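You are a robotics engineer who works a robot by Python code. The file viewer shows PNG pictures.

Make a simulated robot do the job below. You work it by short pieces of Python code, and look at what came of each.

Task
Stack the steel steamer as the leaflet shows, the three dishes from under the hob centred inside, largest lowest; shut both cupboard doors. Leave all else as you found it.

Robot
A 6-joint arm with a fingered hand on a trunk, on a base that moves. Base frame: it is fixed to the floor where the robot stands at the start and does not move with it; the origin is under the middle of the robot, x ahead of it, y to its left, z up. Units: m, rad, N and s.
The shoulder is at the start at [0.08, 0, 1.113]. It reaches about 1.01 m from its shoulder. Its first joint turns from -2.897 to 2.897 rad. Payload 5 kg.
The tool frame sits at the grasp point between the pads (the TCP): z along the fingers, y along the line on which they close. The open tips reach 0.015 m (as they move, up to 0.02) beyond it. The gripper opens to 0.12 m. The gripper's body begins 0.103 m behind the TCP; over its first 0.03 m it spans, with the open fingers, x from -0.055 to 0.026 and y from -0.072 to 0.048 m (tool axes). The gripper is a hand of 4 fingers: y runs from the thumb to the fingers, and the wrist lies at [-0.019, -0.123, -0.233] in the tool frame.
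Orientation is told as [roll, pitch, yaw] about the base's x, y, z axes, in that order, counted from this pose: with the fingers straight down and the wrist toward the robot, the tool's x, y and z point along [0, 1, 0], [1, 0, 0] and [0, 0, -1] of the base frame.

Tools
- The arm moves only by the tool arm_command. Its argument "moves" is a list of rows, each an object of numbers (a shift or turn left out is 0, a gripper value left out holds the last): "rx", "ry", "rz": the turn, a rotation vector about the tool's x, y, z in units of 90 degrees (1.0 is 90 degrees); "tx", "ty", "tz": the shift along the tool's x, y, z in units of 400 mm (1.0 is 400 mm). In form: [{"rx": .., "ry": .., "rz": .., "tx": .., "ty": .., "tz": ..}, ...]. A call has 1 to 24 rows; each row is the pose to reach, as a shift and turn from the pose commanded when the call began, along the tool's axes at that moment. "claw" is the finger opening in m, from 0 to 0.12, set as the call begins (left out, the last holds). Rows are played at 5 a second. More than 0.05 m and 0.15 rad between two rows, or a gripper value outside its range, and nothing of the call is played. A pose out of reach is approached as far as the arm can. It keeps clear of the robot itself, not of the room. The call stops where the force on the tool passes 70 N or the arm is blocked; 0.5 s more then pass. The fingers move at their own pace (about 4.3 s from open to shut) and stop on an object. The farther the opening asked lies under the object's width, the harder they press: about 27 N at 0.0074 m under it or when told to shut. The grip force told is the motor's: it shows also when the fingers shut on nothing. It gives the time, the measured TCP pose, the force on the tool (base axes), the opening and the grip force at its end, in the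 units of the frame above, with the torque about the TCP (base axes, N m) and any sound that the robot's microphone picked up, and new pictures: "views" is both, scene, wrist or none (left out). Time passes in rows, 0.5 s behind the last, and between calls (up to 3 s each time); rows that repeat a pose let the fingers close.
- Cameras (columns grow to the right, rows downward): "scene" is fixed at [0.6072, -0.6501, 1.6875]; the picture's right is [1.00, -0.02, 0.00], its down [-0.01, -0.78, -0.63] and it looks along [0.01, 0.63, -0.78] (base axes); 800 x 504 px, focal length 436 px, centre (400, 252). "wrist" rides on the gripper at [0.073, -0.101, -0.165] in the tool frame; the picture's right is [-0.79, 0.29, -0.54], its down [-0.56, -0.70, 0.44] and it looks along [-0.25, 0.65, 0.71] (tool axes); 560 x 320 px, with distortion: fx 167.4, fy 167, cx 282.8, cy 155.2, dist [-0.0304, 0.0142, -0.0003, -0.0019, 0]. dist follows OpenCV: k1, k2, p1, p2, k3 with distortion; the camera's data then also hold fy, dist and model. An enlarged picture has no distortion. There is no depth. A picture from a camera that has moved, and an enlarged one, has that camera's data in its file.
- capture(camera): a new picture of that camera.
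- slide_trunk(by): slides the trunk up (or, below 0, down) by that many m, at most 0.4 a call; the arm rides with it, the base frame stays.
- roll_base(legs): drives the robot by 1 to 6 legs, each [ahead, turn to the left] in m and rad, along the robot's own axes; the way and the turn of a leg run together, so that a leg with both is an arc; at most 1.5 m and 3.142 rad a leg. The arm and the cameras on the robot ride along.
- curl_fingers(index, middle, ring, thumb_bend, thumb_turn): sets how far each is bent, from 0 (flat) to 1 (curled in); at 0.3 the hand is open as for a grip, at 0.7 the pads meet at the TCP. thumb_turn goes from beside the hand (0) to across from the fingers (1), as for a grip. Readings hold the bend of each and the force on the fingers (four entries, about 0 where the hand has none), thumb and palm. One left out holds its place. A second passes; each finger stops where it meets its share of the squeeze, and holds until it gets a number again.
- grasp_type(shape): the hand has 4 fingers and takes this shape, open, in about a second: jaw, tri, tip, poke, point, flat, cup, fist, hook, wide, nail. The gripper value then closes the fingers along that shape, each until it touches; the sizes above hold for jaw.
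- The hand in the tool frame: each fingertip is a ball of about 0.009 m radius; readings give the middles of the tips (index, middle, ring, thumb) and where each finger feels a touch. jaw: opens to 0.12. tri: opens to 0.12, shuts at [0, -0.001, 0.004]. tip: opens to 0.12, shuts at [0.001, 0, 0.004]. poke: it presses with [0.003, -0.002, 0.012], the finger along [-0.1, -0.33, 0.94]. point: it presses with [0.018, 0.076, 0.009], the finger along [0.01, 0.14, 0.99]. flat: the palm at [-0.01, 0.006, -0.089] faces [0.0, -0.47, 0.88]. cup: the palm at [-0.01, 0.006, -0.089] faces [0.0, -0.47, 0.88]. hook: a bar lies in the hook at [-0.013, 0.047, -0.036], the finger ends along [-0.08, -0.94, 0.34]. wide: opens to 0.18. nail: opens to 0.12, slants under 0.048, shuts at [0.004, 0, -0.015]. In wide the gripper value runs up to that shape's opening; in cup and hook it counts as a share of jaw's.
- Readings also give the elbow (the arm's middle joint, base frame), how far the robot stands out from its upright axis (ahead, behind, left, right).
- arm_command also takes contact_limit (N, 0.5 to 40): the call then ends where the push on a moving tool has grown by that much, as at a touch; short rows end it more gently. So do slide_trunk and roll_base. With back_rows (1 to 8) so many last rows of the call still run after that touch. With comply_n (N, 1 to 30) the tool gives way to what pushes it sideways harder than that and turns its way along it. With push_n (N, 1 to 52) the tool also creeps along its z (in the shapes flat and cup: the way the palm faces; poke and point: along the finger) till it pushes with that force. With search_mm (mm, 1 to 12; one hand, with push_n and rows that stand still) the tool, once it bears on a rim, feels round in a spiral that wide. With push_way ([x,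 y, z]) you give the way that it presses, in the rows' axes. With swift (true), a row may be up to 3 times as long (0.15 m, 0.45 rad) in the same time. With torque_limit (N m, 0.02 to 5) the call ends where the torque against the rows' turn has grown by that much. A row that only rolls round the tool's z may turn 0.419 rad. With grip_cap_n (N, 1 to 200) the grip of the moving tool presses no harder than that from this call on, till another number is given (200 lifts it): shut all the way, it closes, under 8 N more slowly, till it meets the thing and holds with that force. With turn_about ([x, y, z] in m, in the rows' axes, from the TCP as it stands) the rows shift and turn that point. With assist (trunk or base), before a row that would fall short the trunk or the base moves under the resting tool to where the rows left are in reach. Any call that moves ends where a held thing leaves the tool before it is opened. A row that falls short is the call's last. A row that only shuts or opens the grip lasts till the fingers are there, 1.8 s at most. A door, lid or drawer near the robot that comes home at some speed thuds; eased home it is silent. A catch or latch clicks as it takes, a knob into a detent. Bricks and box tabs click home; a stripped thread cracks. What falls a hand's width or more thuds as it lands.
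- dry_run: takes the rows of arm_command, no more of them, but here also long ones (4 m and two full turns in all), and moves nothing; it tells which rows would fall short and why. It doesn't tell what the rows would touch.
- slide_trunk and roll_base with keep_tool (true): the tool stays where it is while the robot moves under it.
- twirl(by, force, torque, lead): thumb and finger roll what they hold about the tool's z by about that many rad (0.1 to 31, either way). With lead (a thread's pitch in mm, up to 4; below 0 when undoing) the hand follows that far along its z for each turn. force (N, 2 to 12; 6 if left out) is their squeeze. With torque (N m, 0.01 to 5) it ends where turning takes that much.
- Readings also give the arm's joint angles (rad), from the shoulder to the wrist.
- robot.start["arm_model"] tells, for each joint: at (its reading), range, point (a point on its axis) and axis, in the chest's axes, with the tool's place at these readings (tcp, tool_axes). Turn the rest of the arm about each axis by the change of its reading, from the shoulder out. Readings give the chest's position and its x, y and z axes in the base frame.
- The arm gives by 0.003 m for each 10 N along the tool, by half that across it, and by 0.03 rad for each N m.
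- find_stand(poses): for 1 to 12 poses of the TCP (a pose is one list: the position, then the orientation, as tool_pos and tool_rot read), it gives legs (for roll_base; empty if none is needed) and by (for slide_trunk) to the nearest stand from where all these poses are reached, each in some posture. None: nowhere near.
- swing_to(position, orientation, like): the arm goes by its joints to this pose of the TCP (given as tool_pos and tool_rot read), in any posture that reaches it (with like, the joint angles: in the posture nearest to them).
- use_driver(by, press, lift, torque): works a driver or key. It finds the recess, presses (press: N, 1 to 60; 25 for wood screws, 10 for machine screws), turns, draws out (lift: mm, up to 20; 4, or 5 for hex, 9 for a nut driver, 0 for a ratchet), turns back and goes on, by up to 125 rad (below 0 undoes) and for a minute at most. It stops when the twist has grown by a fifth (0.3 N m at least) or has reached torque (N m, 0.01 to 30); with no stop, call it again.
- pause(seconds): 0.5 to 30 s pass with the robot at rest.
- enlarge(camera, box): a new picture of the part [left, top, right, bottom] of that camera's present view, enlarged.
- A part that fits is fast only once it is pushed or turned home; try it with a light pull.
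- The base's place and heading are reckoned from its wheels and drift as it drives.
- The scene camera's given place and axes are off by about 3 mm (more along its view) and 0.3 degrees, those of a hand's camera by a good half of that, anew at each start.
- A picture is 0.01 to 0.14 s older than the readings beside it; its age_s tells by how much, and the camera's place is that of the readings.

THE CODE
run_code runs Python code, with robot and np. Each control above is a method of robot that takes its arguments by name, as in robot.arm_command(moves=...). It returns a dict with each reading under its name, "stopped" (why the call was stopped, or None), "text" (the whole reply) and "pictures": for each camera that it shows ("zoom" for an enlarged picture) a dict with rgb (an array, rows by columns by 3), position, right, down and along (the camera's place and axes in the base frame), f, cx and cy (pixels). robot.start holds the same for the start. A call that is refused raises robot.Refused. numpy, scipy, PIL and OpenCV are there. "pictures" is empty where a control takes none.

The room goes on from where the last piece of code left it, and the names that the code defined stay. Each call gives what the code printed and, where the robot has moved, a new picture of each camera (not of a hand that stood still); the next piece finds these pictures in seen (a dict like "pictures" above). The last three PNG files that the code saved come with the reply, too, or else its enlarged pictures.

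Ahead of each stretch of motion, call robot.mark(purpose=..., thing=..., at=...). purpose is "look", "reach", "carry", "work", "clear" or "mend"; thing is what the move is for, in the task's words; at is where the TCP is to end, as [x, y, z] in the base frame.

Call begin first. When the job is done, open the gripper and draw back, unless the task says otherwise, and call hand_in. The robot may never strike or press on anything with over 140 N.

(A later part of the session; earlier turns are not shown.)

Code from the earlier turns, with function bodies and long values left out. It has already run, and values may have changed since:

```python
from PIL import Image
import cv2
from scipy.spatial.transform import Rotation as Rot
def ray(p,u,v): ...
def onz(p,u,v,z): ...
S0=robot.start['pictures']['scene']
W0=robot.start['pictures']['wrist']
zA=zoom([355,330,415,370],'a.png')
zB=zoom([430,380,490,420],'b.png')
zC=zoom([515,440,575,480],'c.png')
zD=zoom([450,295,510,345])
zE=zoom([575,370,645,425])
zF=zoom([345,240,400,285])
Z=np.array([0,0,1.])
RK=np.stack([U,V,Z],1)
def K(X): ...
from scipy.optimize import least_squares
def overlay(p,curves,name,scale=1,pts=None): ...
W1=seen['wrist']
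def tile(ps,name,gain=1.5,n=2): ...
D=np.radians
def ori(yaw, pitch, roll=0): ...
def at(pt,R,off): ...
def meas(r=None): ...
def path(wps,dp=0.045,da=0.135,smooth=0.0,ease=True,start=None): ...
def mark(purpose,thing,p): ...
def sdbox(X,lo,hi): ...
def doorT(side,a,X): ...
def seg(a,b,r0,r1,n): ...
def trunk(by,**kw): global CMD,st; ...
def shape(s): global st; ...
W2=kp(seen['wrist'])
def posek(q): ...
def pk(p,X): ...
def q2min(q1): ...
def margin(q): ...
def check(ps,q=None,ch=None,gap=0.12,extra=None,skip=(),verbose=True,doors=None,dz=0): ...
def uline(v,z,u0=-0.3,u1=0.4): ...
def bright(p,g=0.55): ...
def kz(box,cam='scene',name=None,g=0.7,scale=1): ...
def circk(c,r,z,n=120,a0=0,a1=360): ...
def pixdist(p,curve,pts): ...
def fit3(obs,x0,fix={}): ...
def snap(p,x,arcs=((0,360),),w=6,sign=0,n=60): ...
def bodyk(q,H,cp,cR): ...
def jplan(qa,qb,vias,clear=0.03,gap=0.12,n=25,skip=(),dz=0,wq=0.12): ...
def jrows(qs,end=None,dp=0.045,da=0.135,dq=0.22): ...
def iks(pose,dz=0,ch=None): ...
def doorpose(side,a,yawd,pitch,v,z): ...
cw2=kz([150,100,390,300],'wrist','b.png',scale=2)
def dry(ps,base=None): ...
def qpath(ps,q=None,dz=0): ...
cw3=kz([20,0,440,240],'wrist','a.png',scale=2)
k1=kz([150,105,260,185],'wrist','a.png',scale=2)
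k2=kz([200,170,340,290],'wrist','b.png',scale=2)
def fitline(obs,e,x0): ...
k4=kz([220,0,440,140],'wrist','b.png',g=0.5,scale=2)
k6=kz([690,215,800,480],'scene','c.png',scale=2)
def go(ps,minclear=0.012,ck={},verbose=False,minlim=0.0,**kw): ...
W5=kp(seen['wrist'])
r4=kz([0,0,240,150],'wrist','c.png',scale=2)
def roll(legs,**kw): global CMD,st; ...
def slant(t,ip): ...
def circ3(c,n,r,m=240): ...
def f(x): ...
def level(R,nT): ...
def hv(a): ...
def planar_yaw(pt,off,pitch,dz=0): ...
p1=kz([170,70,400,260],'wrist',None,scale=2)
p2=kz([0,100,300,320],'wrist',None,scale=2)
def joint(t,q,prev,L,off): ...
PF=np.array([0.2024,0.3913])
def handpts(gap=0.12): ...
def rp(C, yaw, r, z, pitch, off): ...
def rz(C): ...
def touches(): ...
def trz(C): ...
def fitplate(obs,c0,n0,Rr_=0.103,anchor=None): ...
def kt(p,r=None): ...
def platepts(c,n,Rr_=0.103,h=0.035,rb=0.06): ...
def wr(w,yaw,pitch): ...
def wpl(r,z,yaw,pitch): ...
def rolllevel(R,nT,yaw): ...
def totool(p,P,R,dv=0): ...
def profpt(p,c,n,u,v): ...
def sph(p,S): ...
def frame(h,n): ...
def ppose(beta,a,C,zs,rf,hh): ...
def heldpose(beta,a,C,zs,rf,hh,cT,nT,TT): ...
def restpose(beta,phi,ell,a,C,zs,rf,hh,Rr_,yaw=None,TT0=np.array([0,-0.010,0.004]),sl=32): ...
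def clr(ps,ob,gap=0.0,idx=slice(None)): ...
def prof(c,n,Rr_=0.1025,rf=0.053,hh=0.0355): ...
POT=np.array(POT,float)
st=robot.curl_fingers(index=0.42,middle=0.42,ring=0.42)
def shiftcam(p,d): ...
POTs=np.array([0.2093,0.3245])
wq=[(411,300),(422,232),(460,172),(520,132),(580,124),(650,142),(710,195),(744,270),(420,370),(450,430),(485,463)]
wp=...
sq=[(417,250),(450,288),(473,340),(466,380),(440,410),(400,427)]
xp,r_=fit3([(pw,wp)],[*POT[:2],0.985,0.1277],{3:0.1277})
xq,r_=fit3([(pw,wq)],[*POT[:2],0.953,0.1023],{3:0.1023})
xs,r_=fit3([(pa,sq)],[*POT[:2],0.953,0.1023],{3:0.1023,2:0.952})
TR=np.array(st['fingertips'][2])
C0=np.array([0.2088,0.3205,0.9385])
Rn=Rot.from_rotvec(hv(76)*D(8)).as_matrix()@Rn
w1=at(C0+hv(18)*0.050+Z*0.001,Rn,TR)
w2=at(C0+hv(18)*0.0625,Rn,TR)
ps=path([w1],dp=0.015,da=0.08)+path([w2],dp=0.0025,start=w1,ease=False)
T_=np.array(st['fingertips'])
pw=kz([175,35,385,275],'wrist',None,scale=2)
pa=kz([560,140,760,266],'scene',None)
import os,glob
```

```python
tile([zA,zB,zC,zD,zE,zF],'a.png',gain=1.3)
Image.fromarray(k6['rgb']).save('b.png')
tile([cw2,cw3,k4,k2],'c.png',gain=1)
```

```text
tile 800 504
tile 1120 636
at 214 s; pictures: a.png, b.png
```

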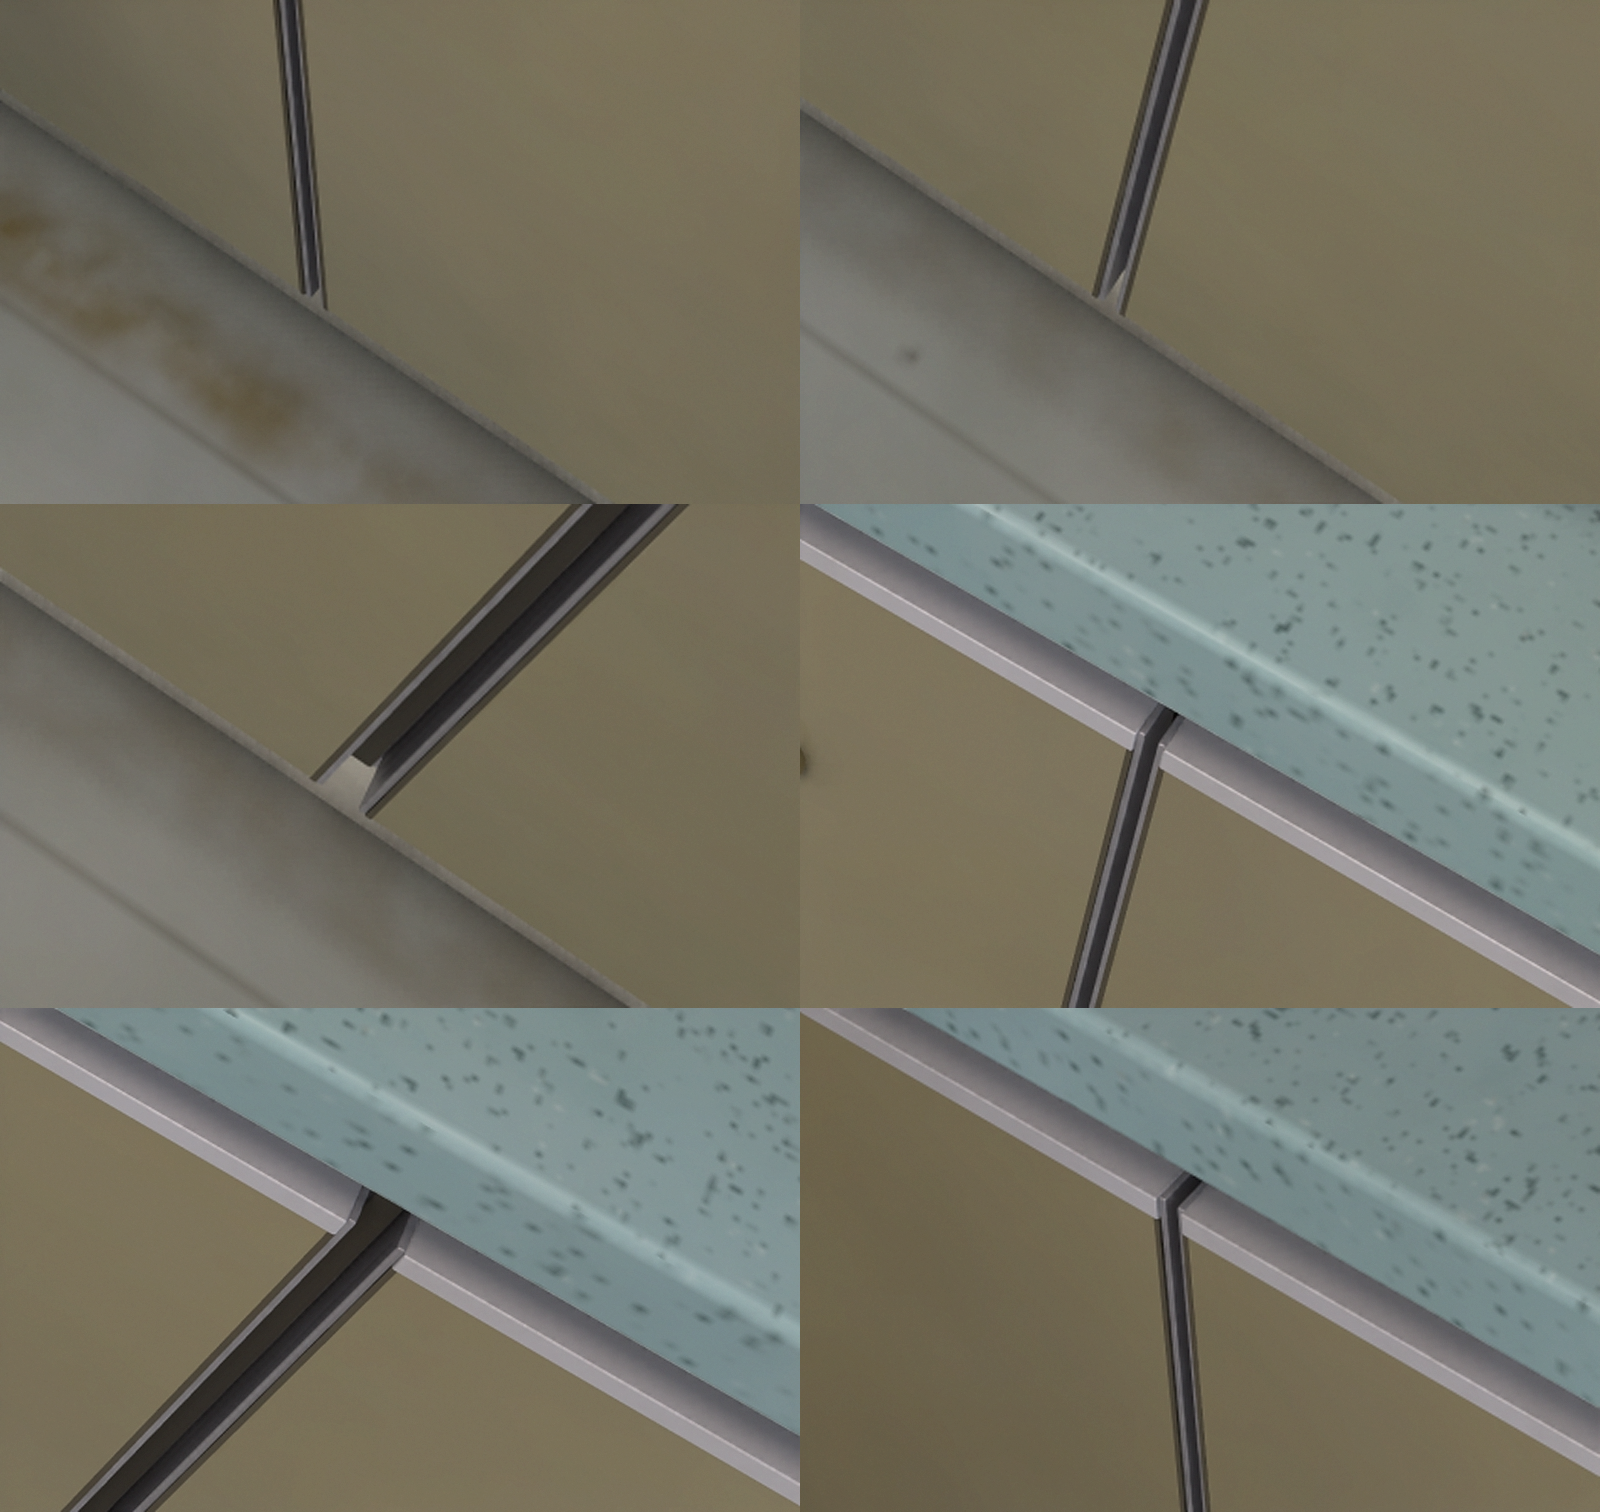

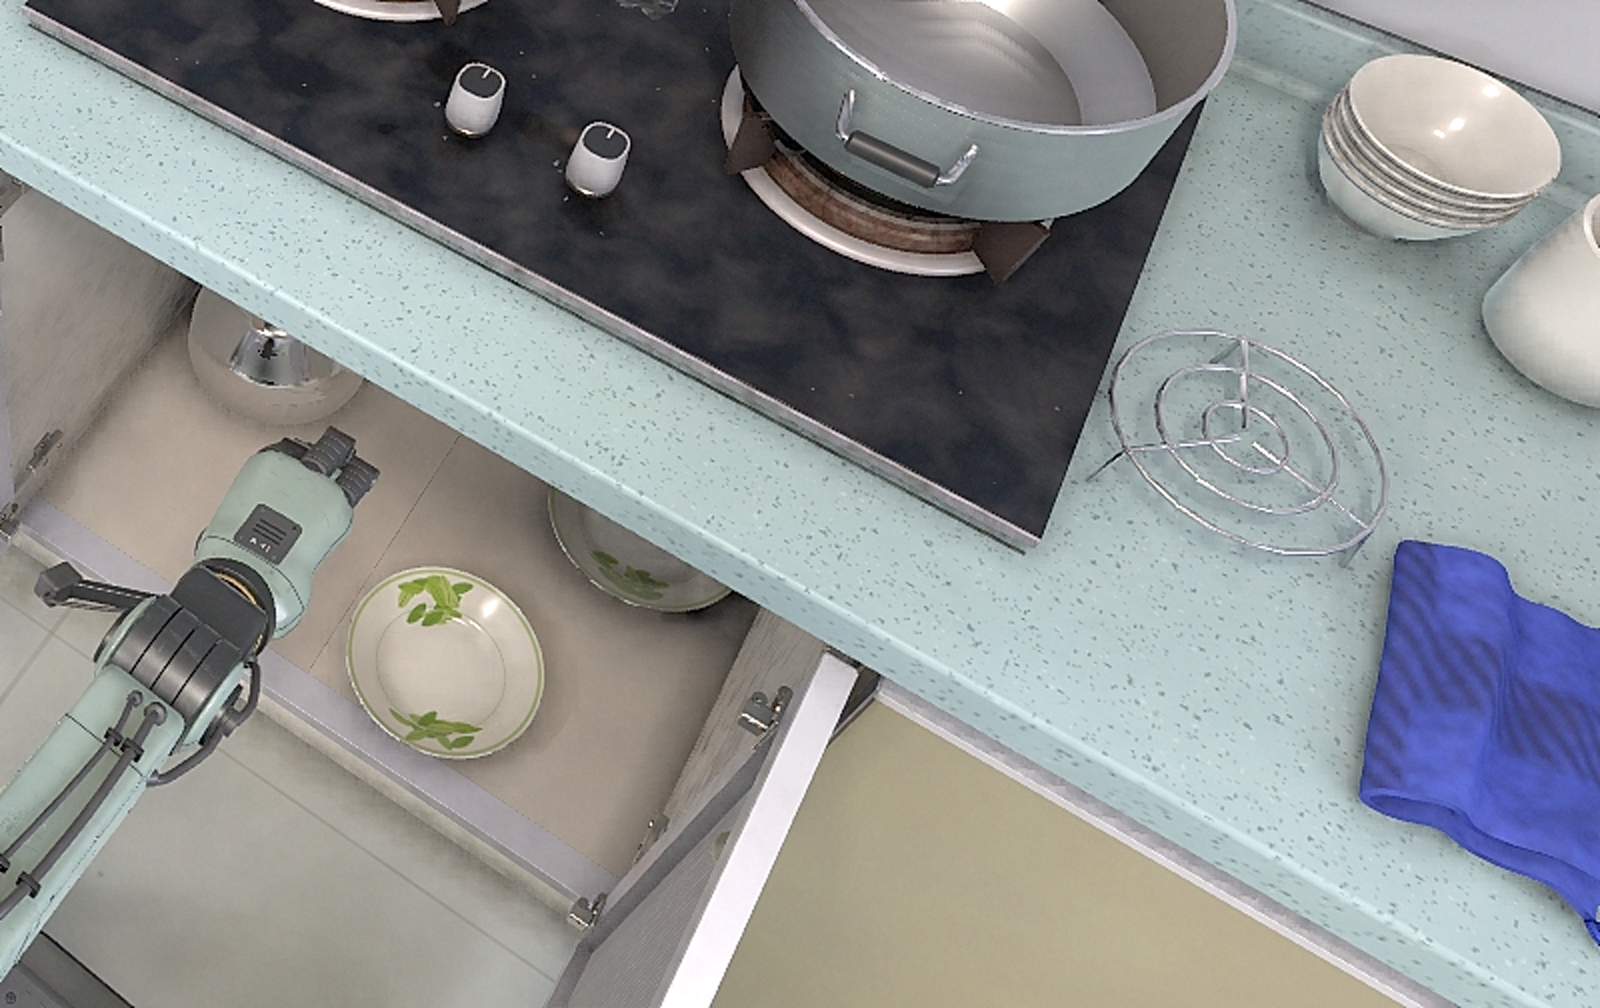

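```python
Image.fromarray(cw3['rgb']).save('a.png');Image.fromarray(cw2['rgb']).save('b.png')
Image.fromarray(cv2.resize(bright(S0,0.7)['rgb'],None,fx=2,fy=2,interpolation=cv2.INTER_CUBIC)).save('c.png')
```

```text
at 214 s; pictures: a.png, b.png, c.png
```

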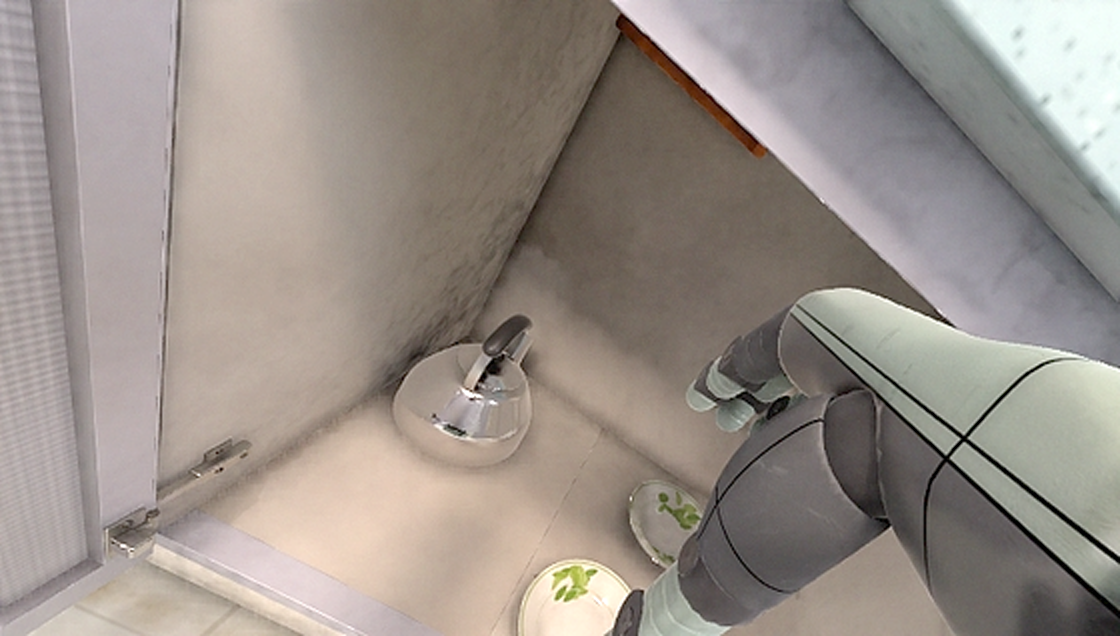

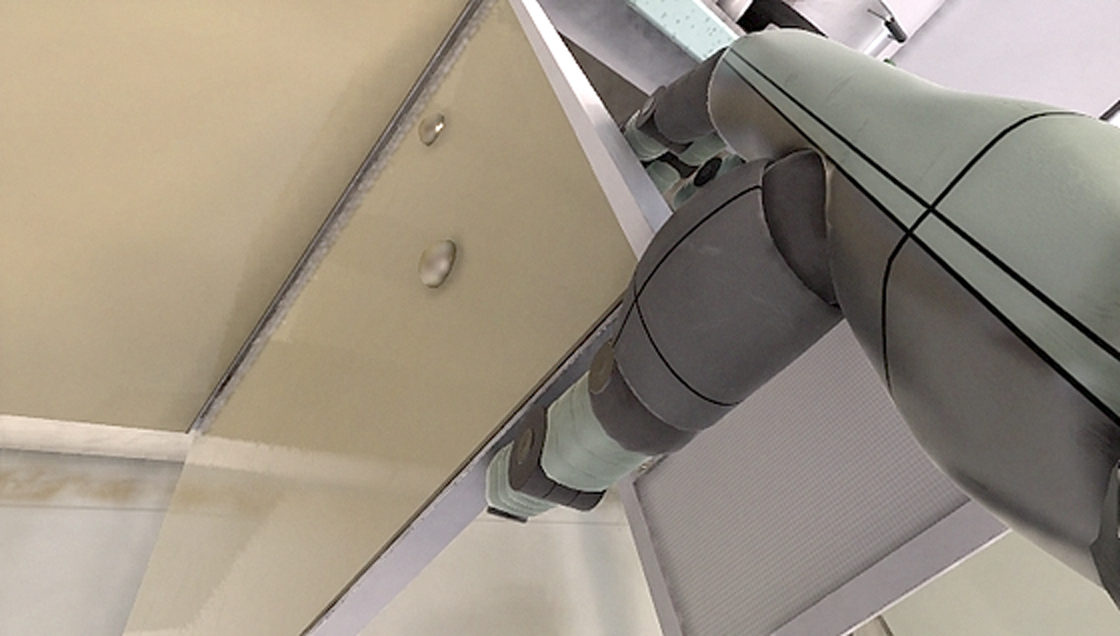

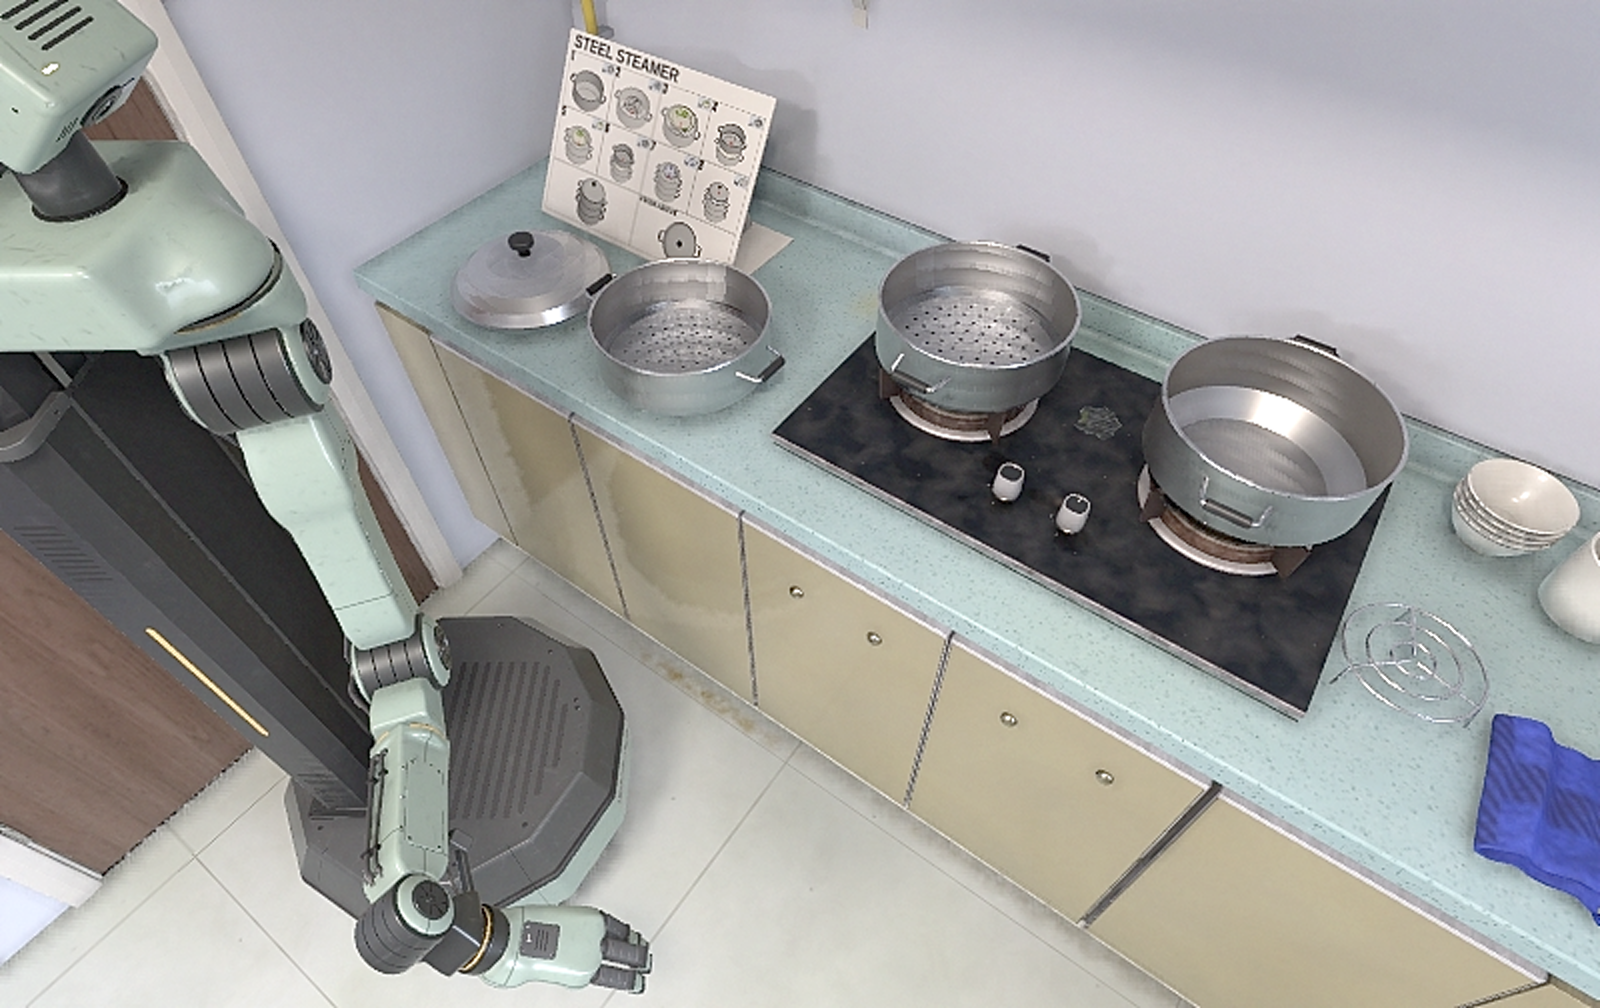

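```python
Image.fromarray(p1['rgb']).save('a.png');Image.fromarray(p2['rgb']).save('b.png');Image.fromarray(k1['rgb']).save('c.png')
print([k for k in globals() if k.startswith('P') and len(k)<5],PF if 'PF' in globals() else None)
```

```text
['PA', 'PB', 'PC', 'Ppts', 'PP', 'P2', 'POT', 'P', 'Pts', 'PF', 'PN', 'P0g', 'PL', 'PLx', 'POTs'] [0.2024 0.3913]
at 214 s; pictures: a.png, b.png, c.png
```

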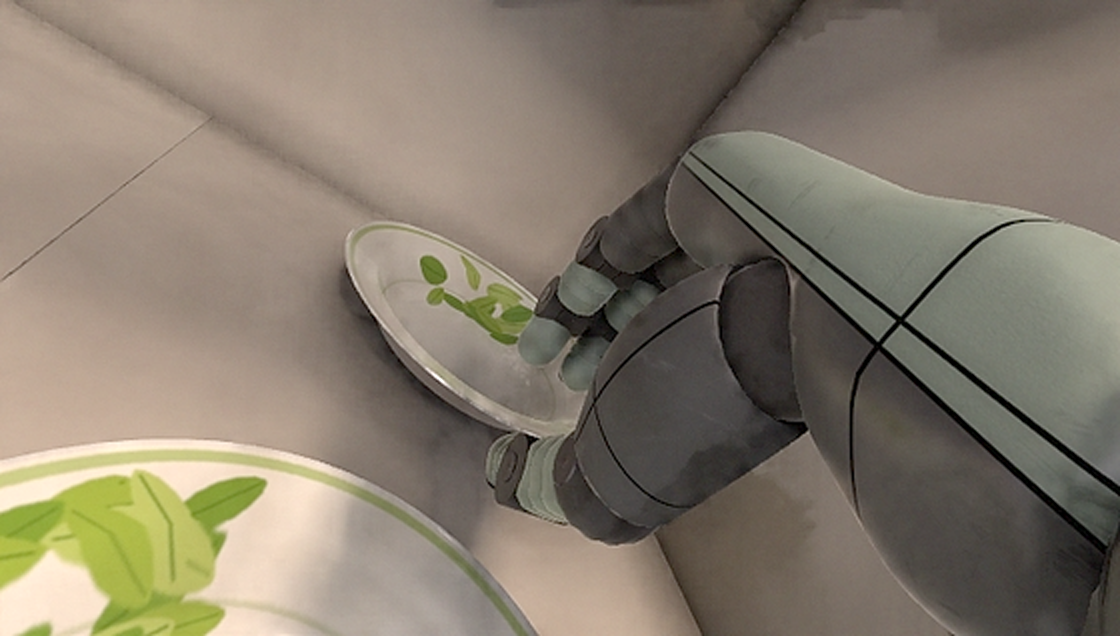

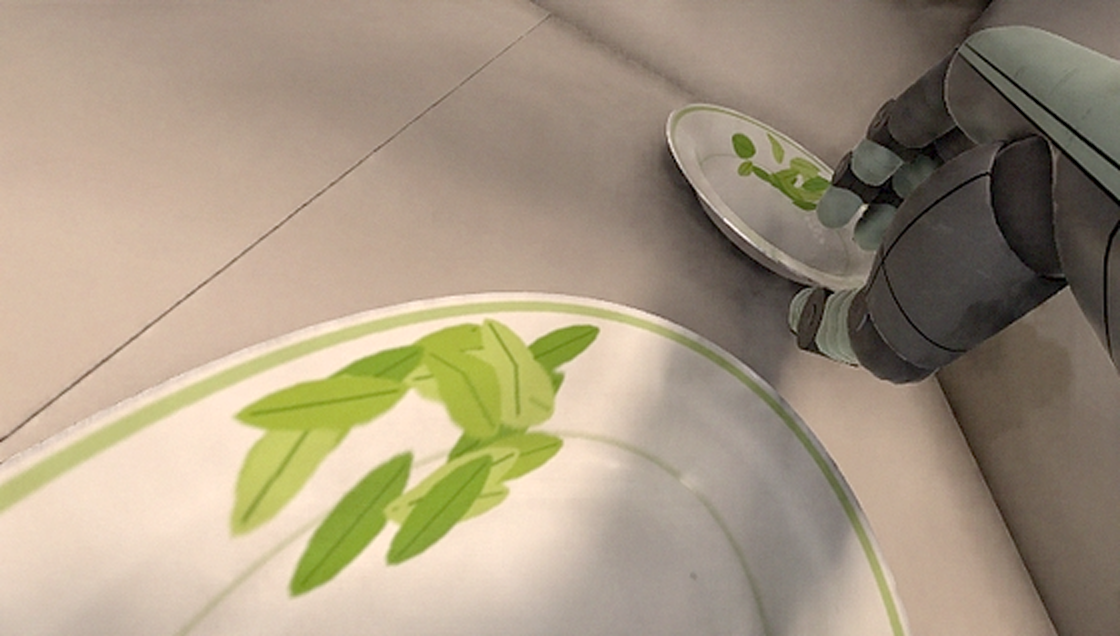

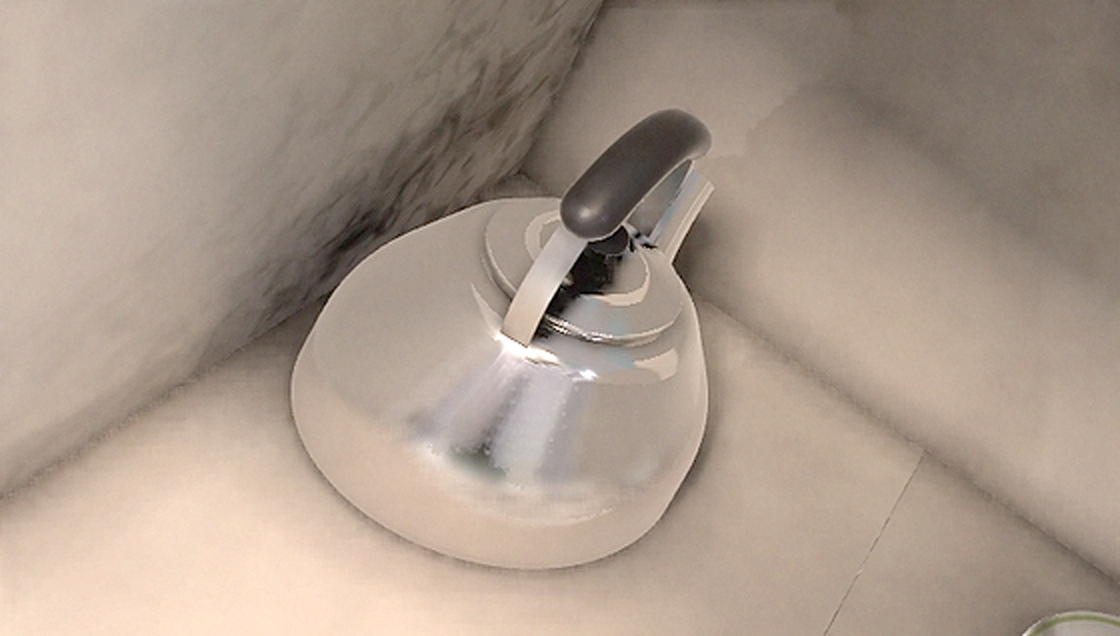

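```python
def up(p,s=2,g=0.6):
    q=bright(p,g) if g else dict(p);q['rgb']=cv2.resize(q['rgb'],None,fx=s,fy=s,interpolation=cv2.INTER_CUBIC);return q
tile([up(W0,1.5),up(W1,1.5),up(W2,1.5),up(W5,1.5)],'a.png',gain=1)
Image.fromarray(r4['rgb']).save('b.png')
```

```text
tile 840 480
at 214 s; pictures: a.png, b.png
```

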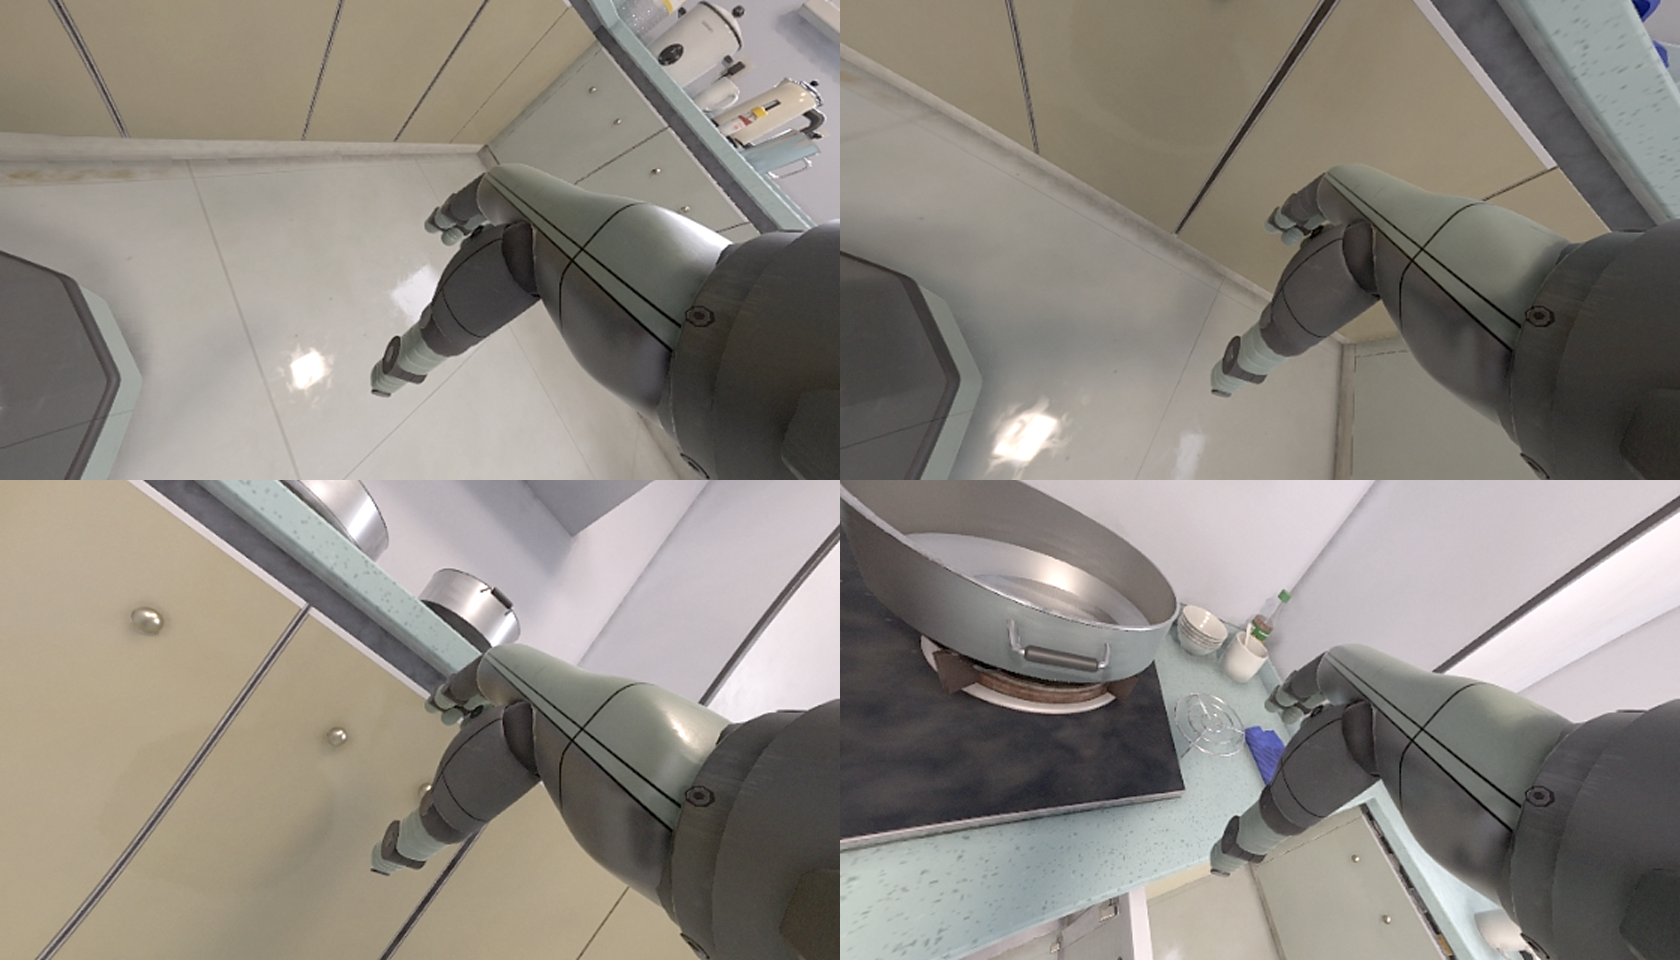

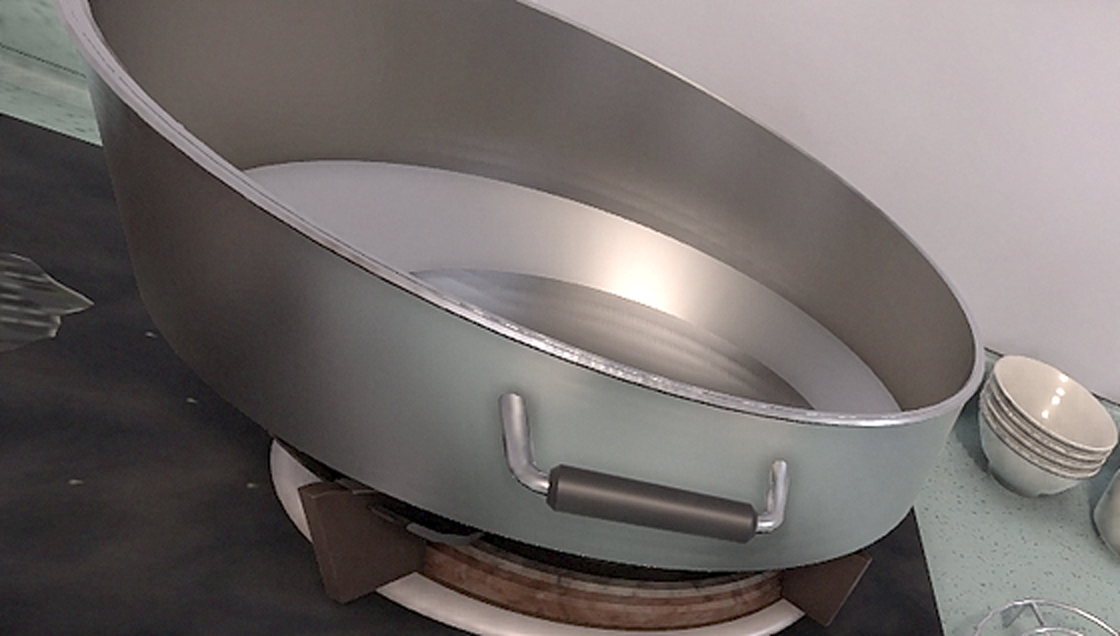

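```python
sT2=kz([425,112,560,228],'scene','a.png',scale=2)
wT2=kz([0,0,160,200],'wrist','b.png',scale=2,g=0.5)
```

```text
at 214 s; pictures: a.png, b.png
```

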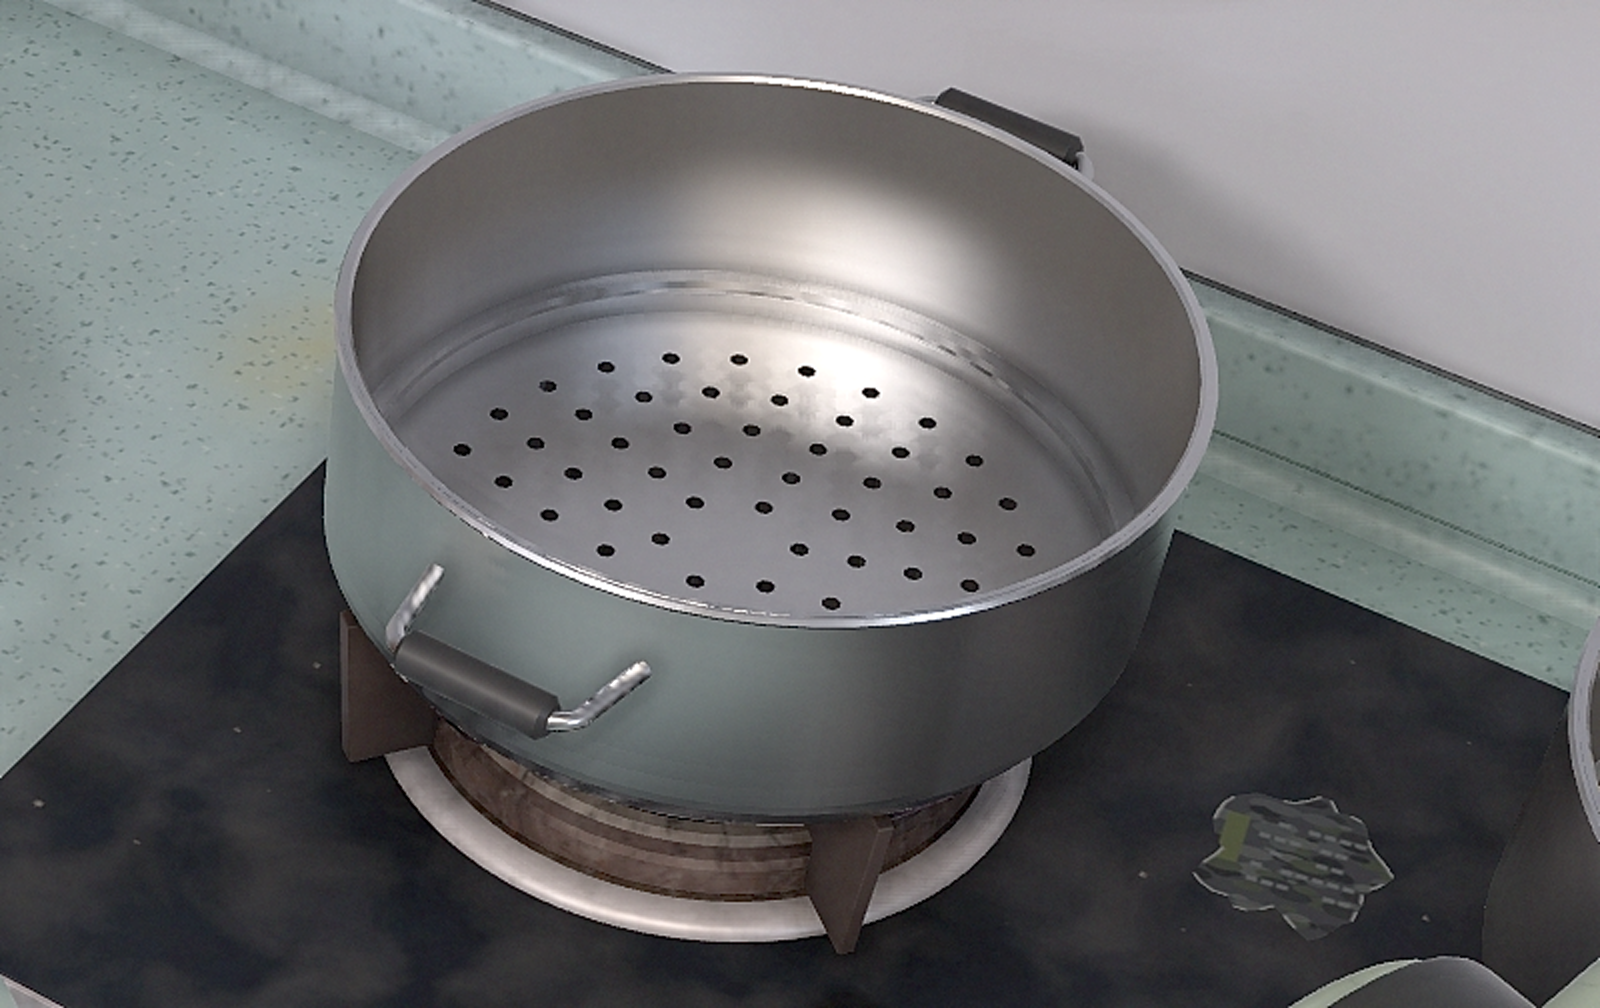

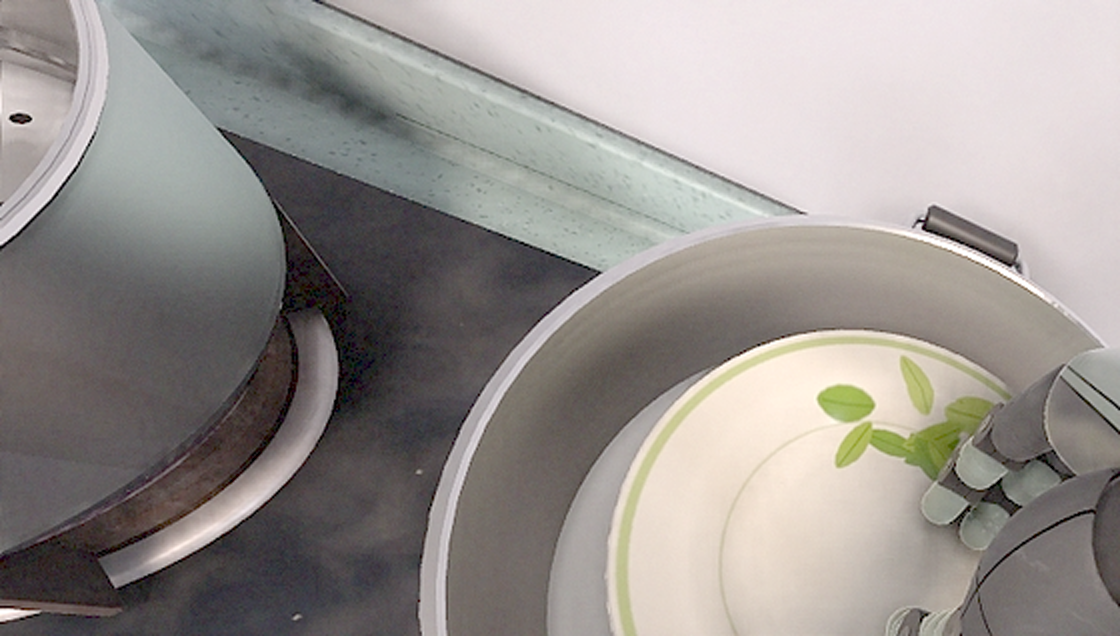

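```python
sp=[(352,310),(372,236),(440,162),(560,102),(700,81),(850,95),(1000,146),(1120,228),(1188,320),(1201,390),(1180,465),(1110,542),(1000,592),(850,617),(700,603),(560,562),(440,488),(372,400)]
xT,r_=fit3([(sT2,sp)],[-0.177,0.32,0.968,0.1277],{3:0.1277});print(xT,r_)
print(fit3([(sT2,sp),(wT2,[(77,0),(80,50),(70,110),(40,165),(2,208)])],[-0.177,0.32,0.968,0.1277]))
c_=np.array([xT[0],xT[1],xT[2]])
o,d=ray(sT2,732,543);t=((c_-o)[:2]@d[:2])/(d[:2]@d[:2]);print('floor centre',o+d*t)
def fitrz(obs,c,x0):
    s=least_squares(lambda x:np.concatenate([pixdist(p,circk(c,x[0],x[1],360),pts) for p,pts in obs]),x0);return s.x,np.abs(s.fun).max()
print('wall bottom',fitrz([(sT2,[(324,520),(338,595),(380,655),(600,778),(800,812),(900,803),(1040,750),(1120,680)]),(wT2,[(282,230),(283,290),(255,360),(190,440),(100,503),(2,552)])],c_,[0.13,0.89]))
print('outer holes',fitrz([(sT2,[(462,450),(499,414),(548,386),(606,367),(671,358),(739,359),(807,371),(870,393),(927,423),(974,461),(1008,504),(1026,550)])],c_,[0.1,0.88]))
print('step top',fitrz([(sT2,[(385,390),(500,305),(700,268),(900,305),(1060,410),(1130,510)])],c_,[0.127,0.89]))
print('floor edge',fitrz([(sT2,[(420,420),(540,335),(700,310),(900,350),(1050,455),(1095,540)])],c_,[0.12,0.88]))
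for uv in [(398,648),(548,720),(940,97),(1080,150)]: print(uv,onz(sT2,*uv,xT[2]-0.02)-c_)
```

```text
[-0.1765  0.3218  0.967   0.1277] 0.000593006304392364
(array([-0.1757,  0.3199,  0.9684,  0.1274]), np.float64(0.0006423945322498243))
floor centre [-0.176   0.322   0.8839]
wall bottom (array([0.1301, 0.8904]), np.float64(0.002823935647667765))
outer holes (array([0.0943, 0.8835]), np.float64(0.00020861402371473583))
step top (array([0.1238, 0.8973]), np.float64(0.001424184115523664))
floor edge (array([0.1133, 0.8887]), np.float64(0.0023451489306728895))
(398, 648) [-0.028  -0.1663 -0.02  ]
(548, 720) [ 0.0222 -0.1671 -0.02  ]
(940, 97) [-0.0235  0.1679 -0.02  ]
(1080, 150) [ 0.0272  0.1679 -0.02  ]
at 214 s; pictures: none, as the robot has not moved
```

```python
T2c=np.array([-0.176,0.3185,0.968])
def tiergrasp(c,yaw,pitch=62,depth=0.055,r=0.129):
    return at(np.array(c)-hv(yaw)*r-Z*depth,ori(yaw,pitch),[0,0,0.004])
G=tiergrasp(T2c,60)
Gp=tiergrasp([*POT[:2],0.985+0.076],60.8)
check([G,(G[0]+Z*0.14,G[1]),((G[0]+Gp[0])/2+Z*0.09,G[1]),(Gp[0]+Z*0.03,Gp[1]),Gp,(Gp[0],ori(60,50)),(Gp[0]+Z*0.12,ori(60,55))],gap=0.003,skip=('T2',))
CMD=meas()
W=[(CMD[0]+[-0.008,-0.004,0.02],CMD[1]),(CMD[0]+[-0.03,-0.015,0.085],ori(74,95)),(np.array([0.02,0.25,1.05]),ori(68,78)),(G[0]+[0.03,0,0.125],ori(61,63)),(G[0]+Z*0.09,G[1])]
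ps=path(W,smooth=0.8)
check(ps,gap=0.06);print(dry(ps))
```

```text
0 [-0.241  0.205  0.917] [-0.68  0.51  1.43 -1.01 -1.4   1.06] lim 0.61 step 1.19 top 0.089 T1 0.111
1 [-0.241  0.205  1.057] [-0.68  0.66  1.61 -0.99 -1.58  0.78] lim 0.43 step 0.28 top 0.222 T1 0.231
2 [-0.048  0.206  1.053] [-0.35  0.48  1.95 -0.74 -1.49  0.51] lim 0.51 step 0.33 pot 0.132 knobs 0.186
3 [0.145 0.207 1.04 ] [ 0.07  0.42  2.01 -0.37 -1.34  0.27] lim 0.55 step 0.42 pot 0.037 knobs 0.179
4 [0.145 0.207 1.01 ] [ 0.07  0.37  1.98 -0.38 -1.27  0.3 ] lim 0.59 step 0.07 pot 0.008 knobs 0.151
5 [0.145 0.207 1.01 ] [ 0.04  0.25  1.99 -0.53 -0.99  0.42] lim 0.53 step 0.28 pot 0.006 knobs 0.150
6 [0.145 0.207 1.13 ] [ 0.05  0.51  2.1  -0.42 -1.4   0.22] lim 0.46 step 0.41 pot 0.126 top 0.197
0 [0.217 0.298 0.975] [ 0.31  1.04  0.9   0.14 -1.51 -0.05] lim 0.49 step 0.14 pot 0.052 top 0.141
1 [0.199 0.291 1.012] [ 0.27  0.97  1.14  0.06 -1.61 -0.  ] lim 0.40 step 0.25 pot 0.054 top 0.182
2 [0.167 0.282 1.036] [ 0.2   0.89  1.37 -0.03 -1.66  0.05] lim 0.34 step 0.22 pot 0.051 knobs 0.194
3 [0.127 0.273 1.043] [ 0.13  0.82  1.52 -0.1  -1.68  0.11] lim 0.33 step 0.16 pot 0.044 T2 0.175
4 [0.086 0.264 1.046] [ 0.05  0.75  1.64 -0.18 -1.67  0.17] lim 0.34 step 0.12 pot 0.052 T2 0.141
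5 [0.045 0.255 1.048] [-0.04  0.7   1.73 -0.27 -1.65  0.24] lim 0.35 step 0.09 pot 0.056 T2 0.111
6 [0.004 0.247 1.049] [-0.13  0.65  1.79 -0.37 -1.63  0.31] lim 0.37 step 0.10 pot 0.070 T2 0.085
7 [-0.037  0.239  1.048] [-0.23  0.62  1.82 -0.47 -1.61  0.38] lim 0.39 step 0.10 T2 0.066 pot 0.095
8 [-0.078  0.231  1.046] [-0.33  0.6   1.82 -0.58 -1.59  0.45] lim 0.41 step 0.11 T2 0.055 pot 0.128
9 [-0.119  0.223  1.045] [-0.42  0.59  1.8  -0.69 -1.58  0.53] lim 0.43 step 0.11 T2 0.050 pot 0.165
10 [-0.16   0.215  1.043] [-0.52  0.59  1.76 -0.8  -1.56  0.62] lim 0.44 step 0.11 T2 0.046 knobs 0.200
11 [-0.2    0.209  1.034] [-0.6   0.59  1.69 -0.9  -1.55  0.73] lim 0.46 step 0.10 T2 0.038 top 0.194
12 [-0.229  0.206  1.017] [-0.66  0.59  1.61 -0.97 -1.53  0.82] lim 0.48 step 0.10 T2 0.028 top 0.177
13 [-0.241  0.205  1.007] [-0.68  0.59  1.57 -0.99 -1.51  0.88] lim 0.49 step 0.05 T2 0.027 top 0.166
every row is in reach
at 214 s; pictures: scene, wrist
```

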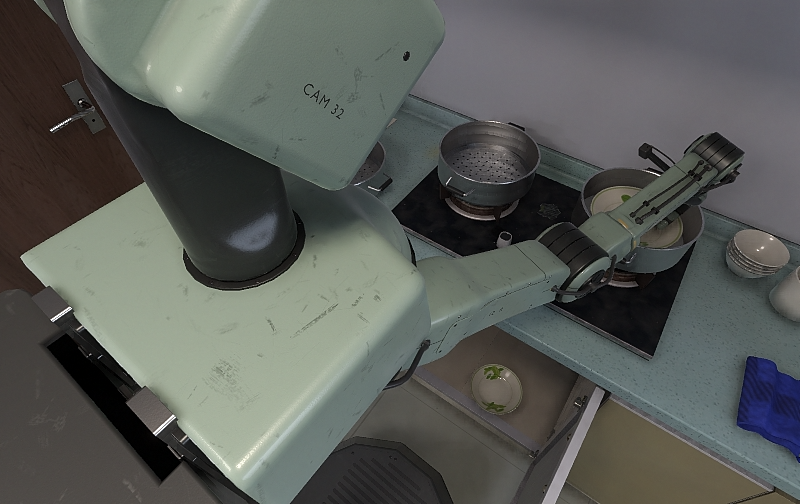

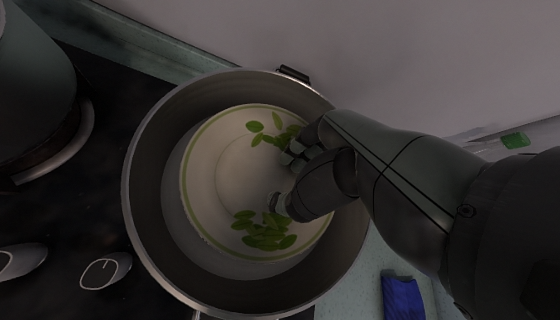

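```python
mark('reach','first steamer tier',G[0])
W[-1]=(G[0]+Z*0.075,G[1]);ps=path(W,smooth=0.8)
go(ps,ck=dict(gap=0.04),claw=0.04,minclear=0.008)
pw=kz([150,70,400,300],'wrist',None,scale=2.5,g=0.5);pa=kz([572,155,712,265],'scene',None,scale=1.5)
overlay(pw,[circk(T2c,0.1277,0.968)],'b.png');overlay(pa,[circk(POTs,0.1023,0.951),circk(POTs,0.1277,0.985)],'a.png');print(st['fingertips'])
```

```text
rows 14 clear 0.014 lim 0.33 step 0.25 every row is in reach
t 217.5 stop: None | p [-0.2419  0.2041  0.9941] err mm [-0.5 -1.1  2.6] deg [ 0.06 -0.04 -0.18] F [-1.3 -0.3  0.8] T [ 0.01 -0.02  0.03] gap 0.0416 grip 0.0 ff [0.0, 0.0, 0.1, 0.0, 0.0, 0.0] q [-0.684, 0.579, 0.0, 1.55, -0.997, -1.499, 0.904] chest z 1.3134
   > joints allow a turn about the tool's z of: [1.047, -2.793]
[[0.0066, 0.029, 0.0042], [-0.0145, 0.0289, 0.0038], [-0.0358, 0.0305, 0.0], [0.0002, -0.0303, 0.0027]]
at 217 s; pictures: scene, wrist, b.png, a.png
```

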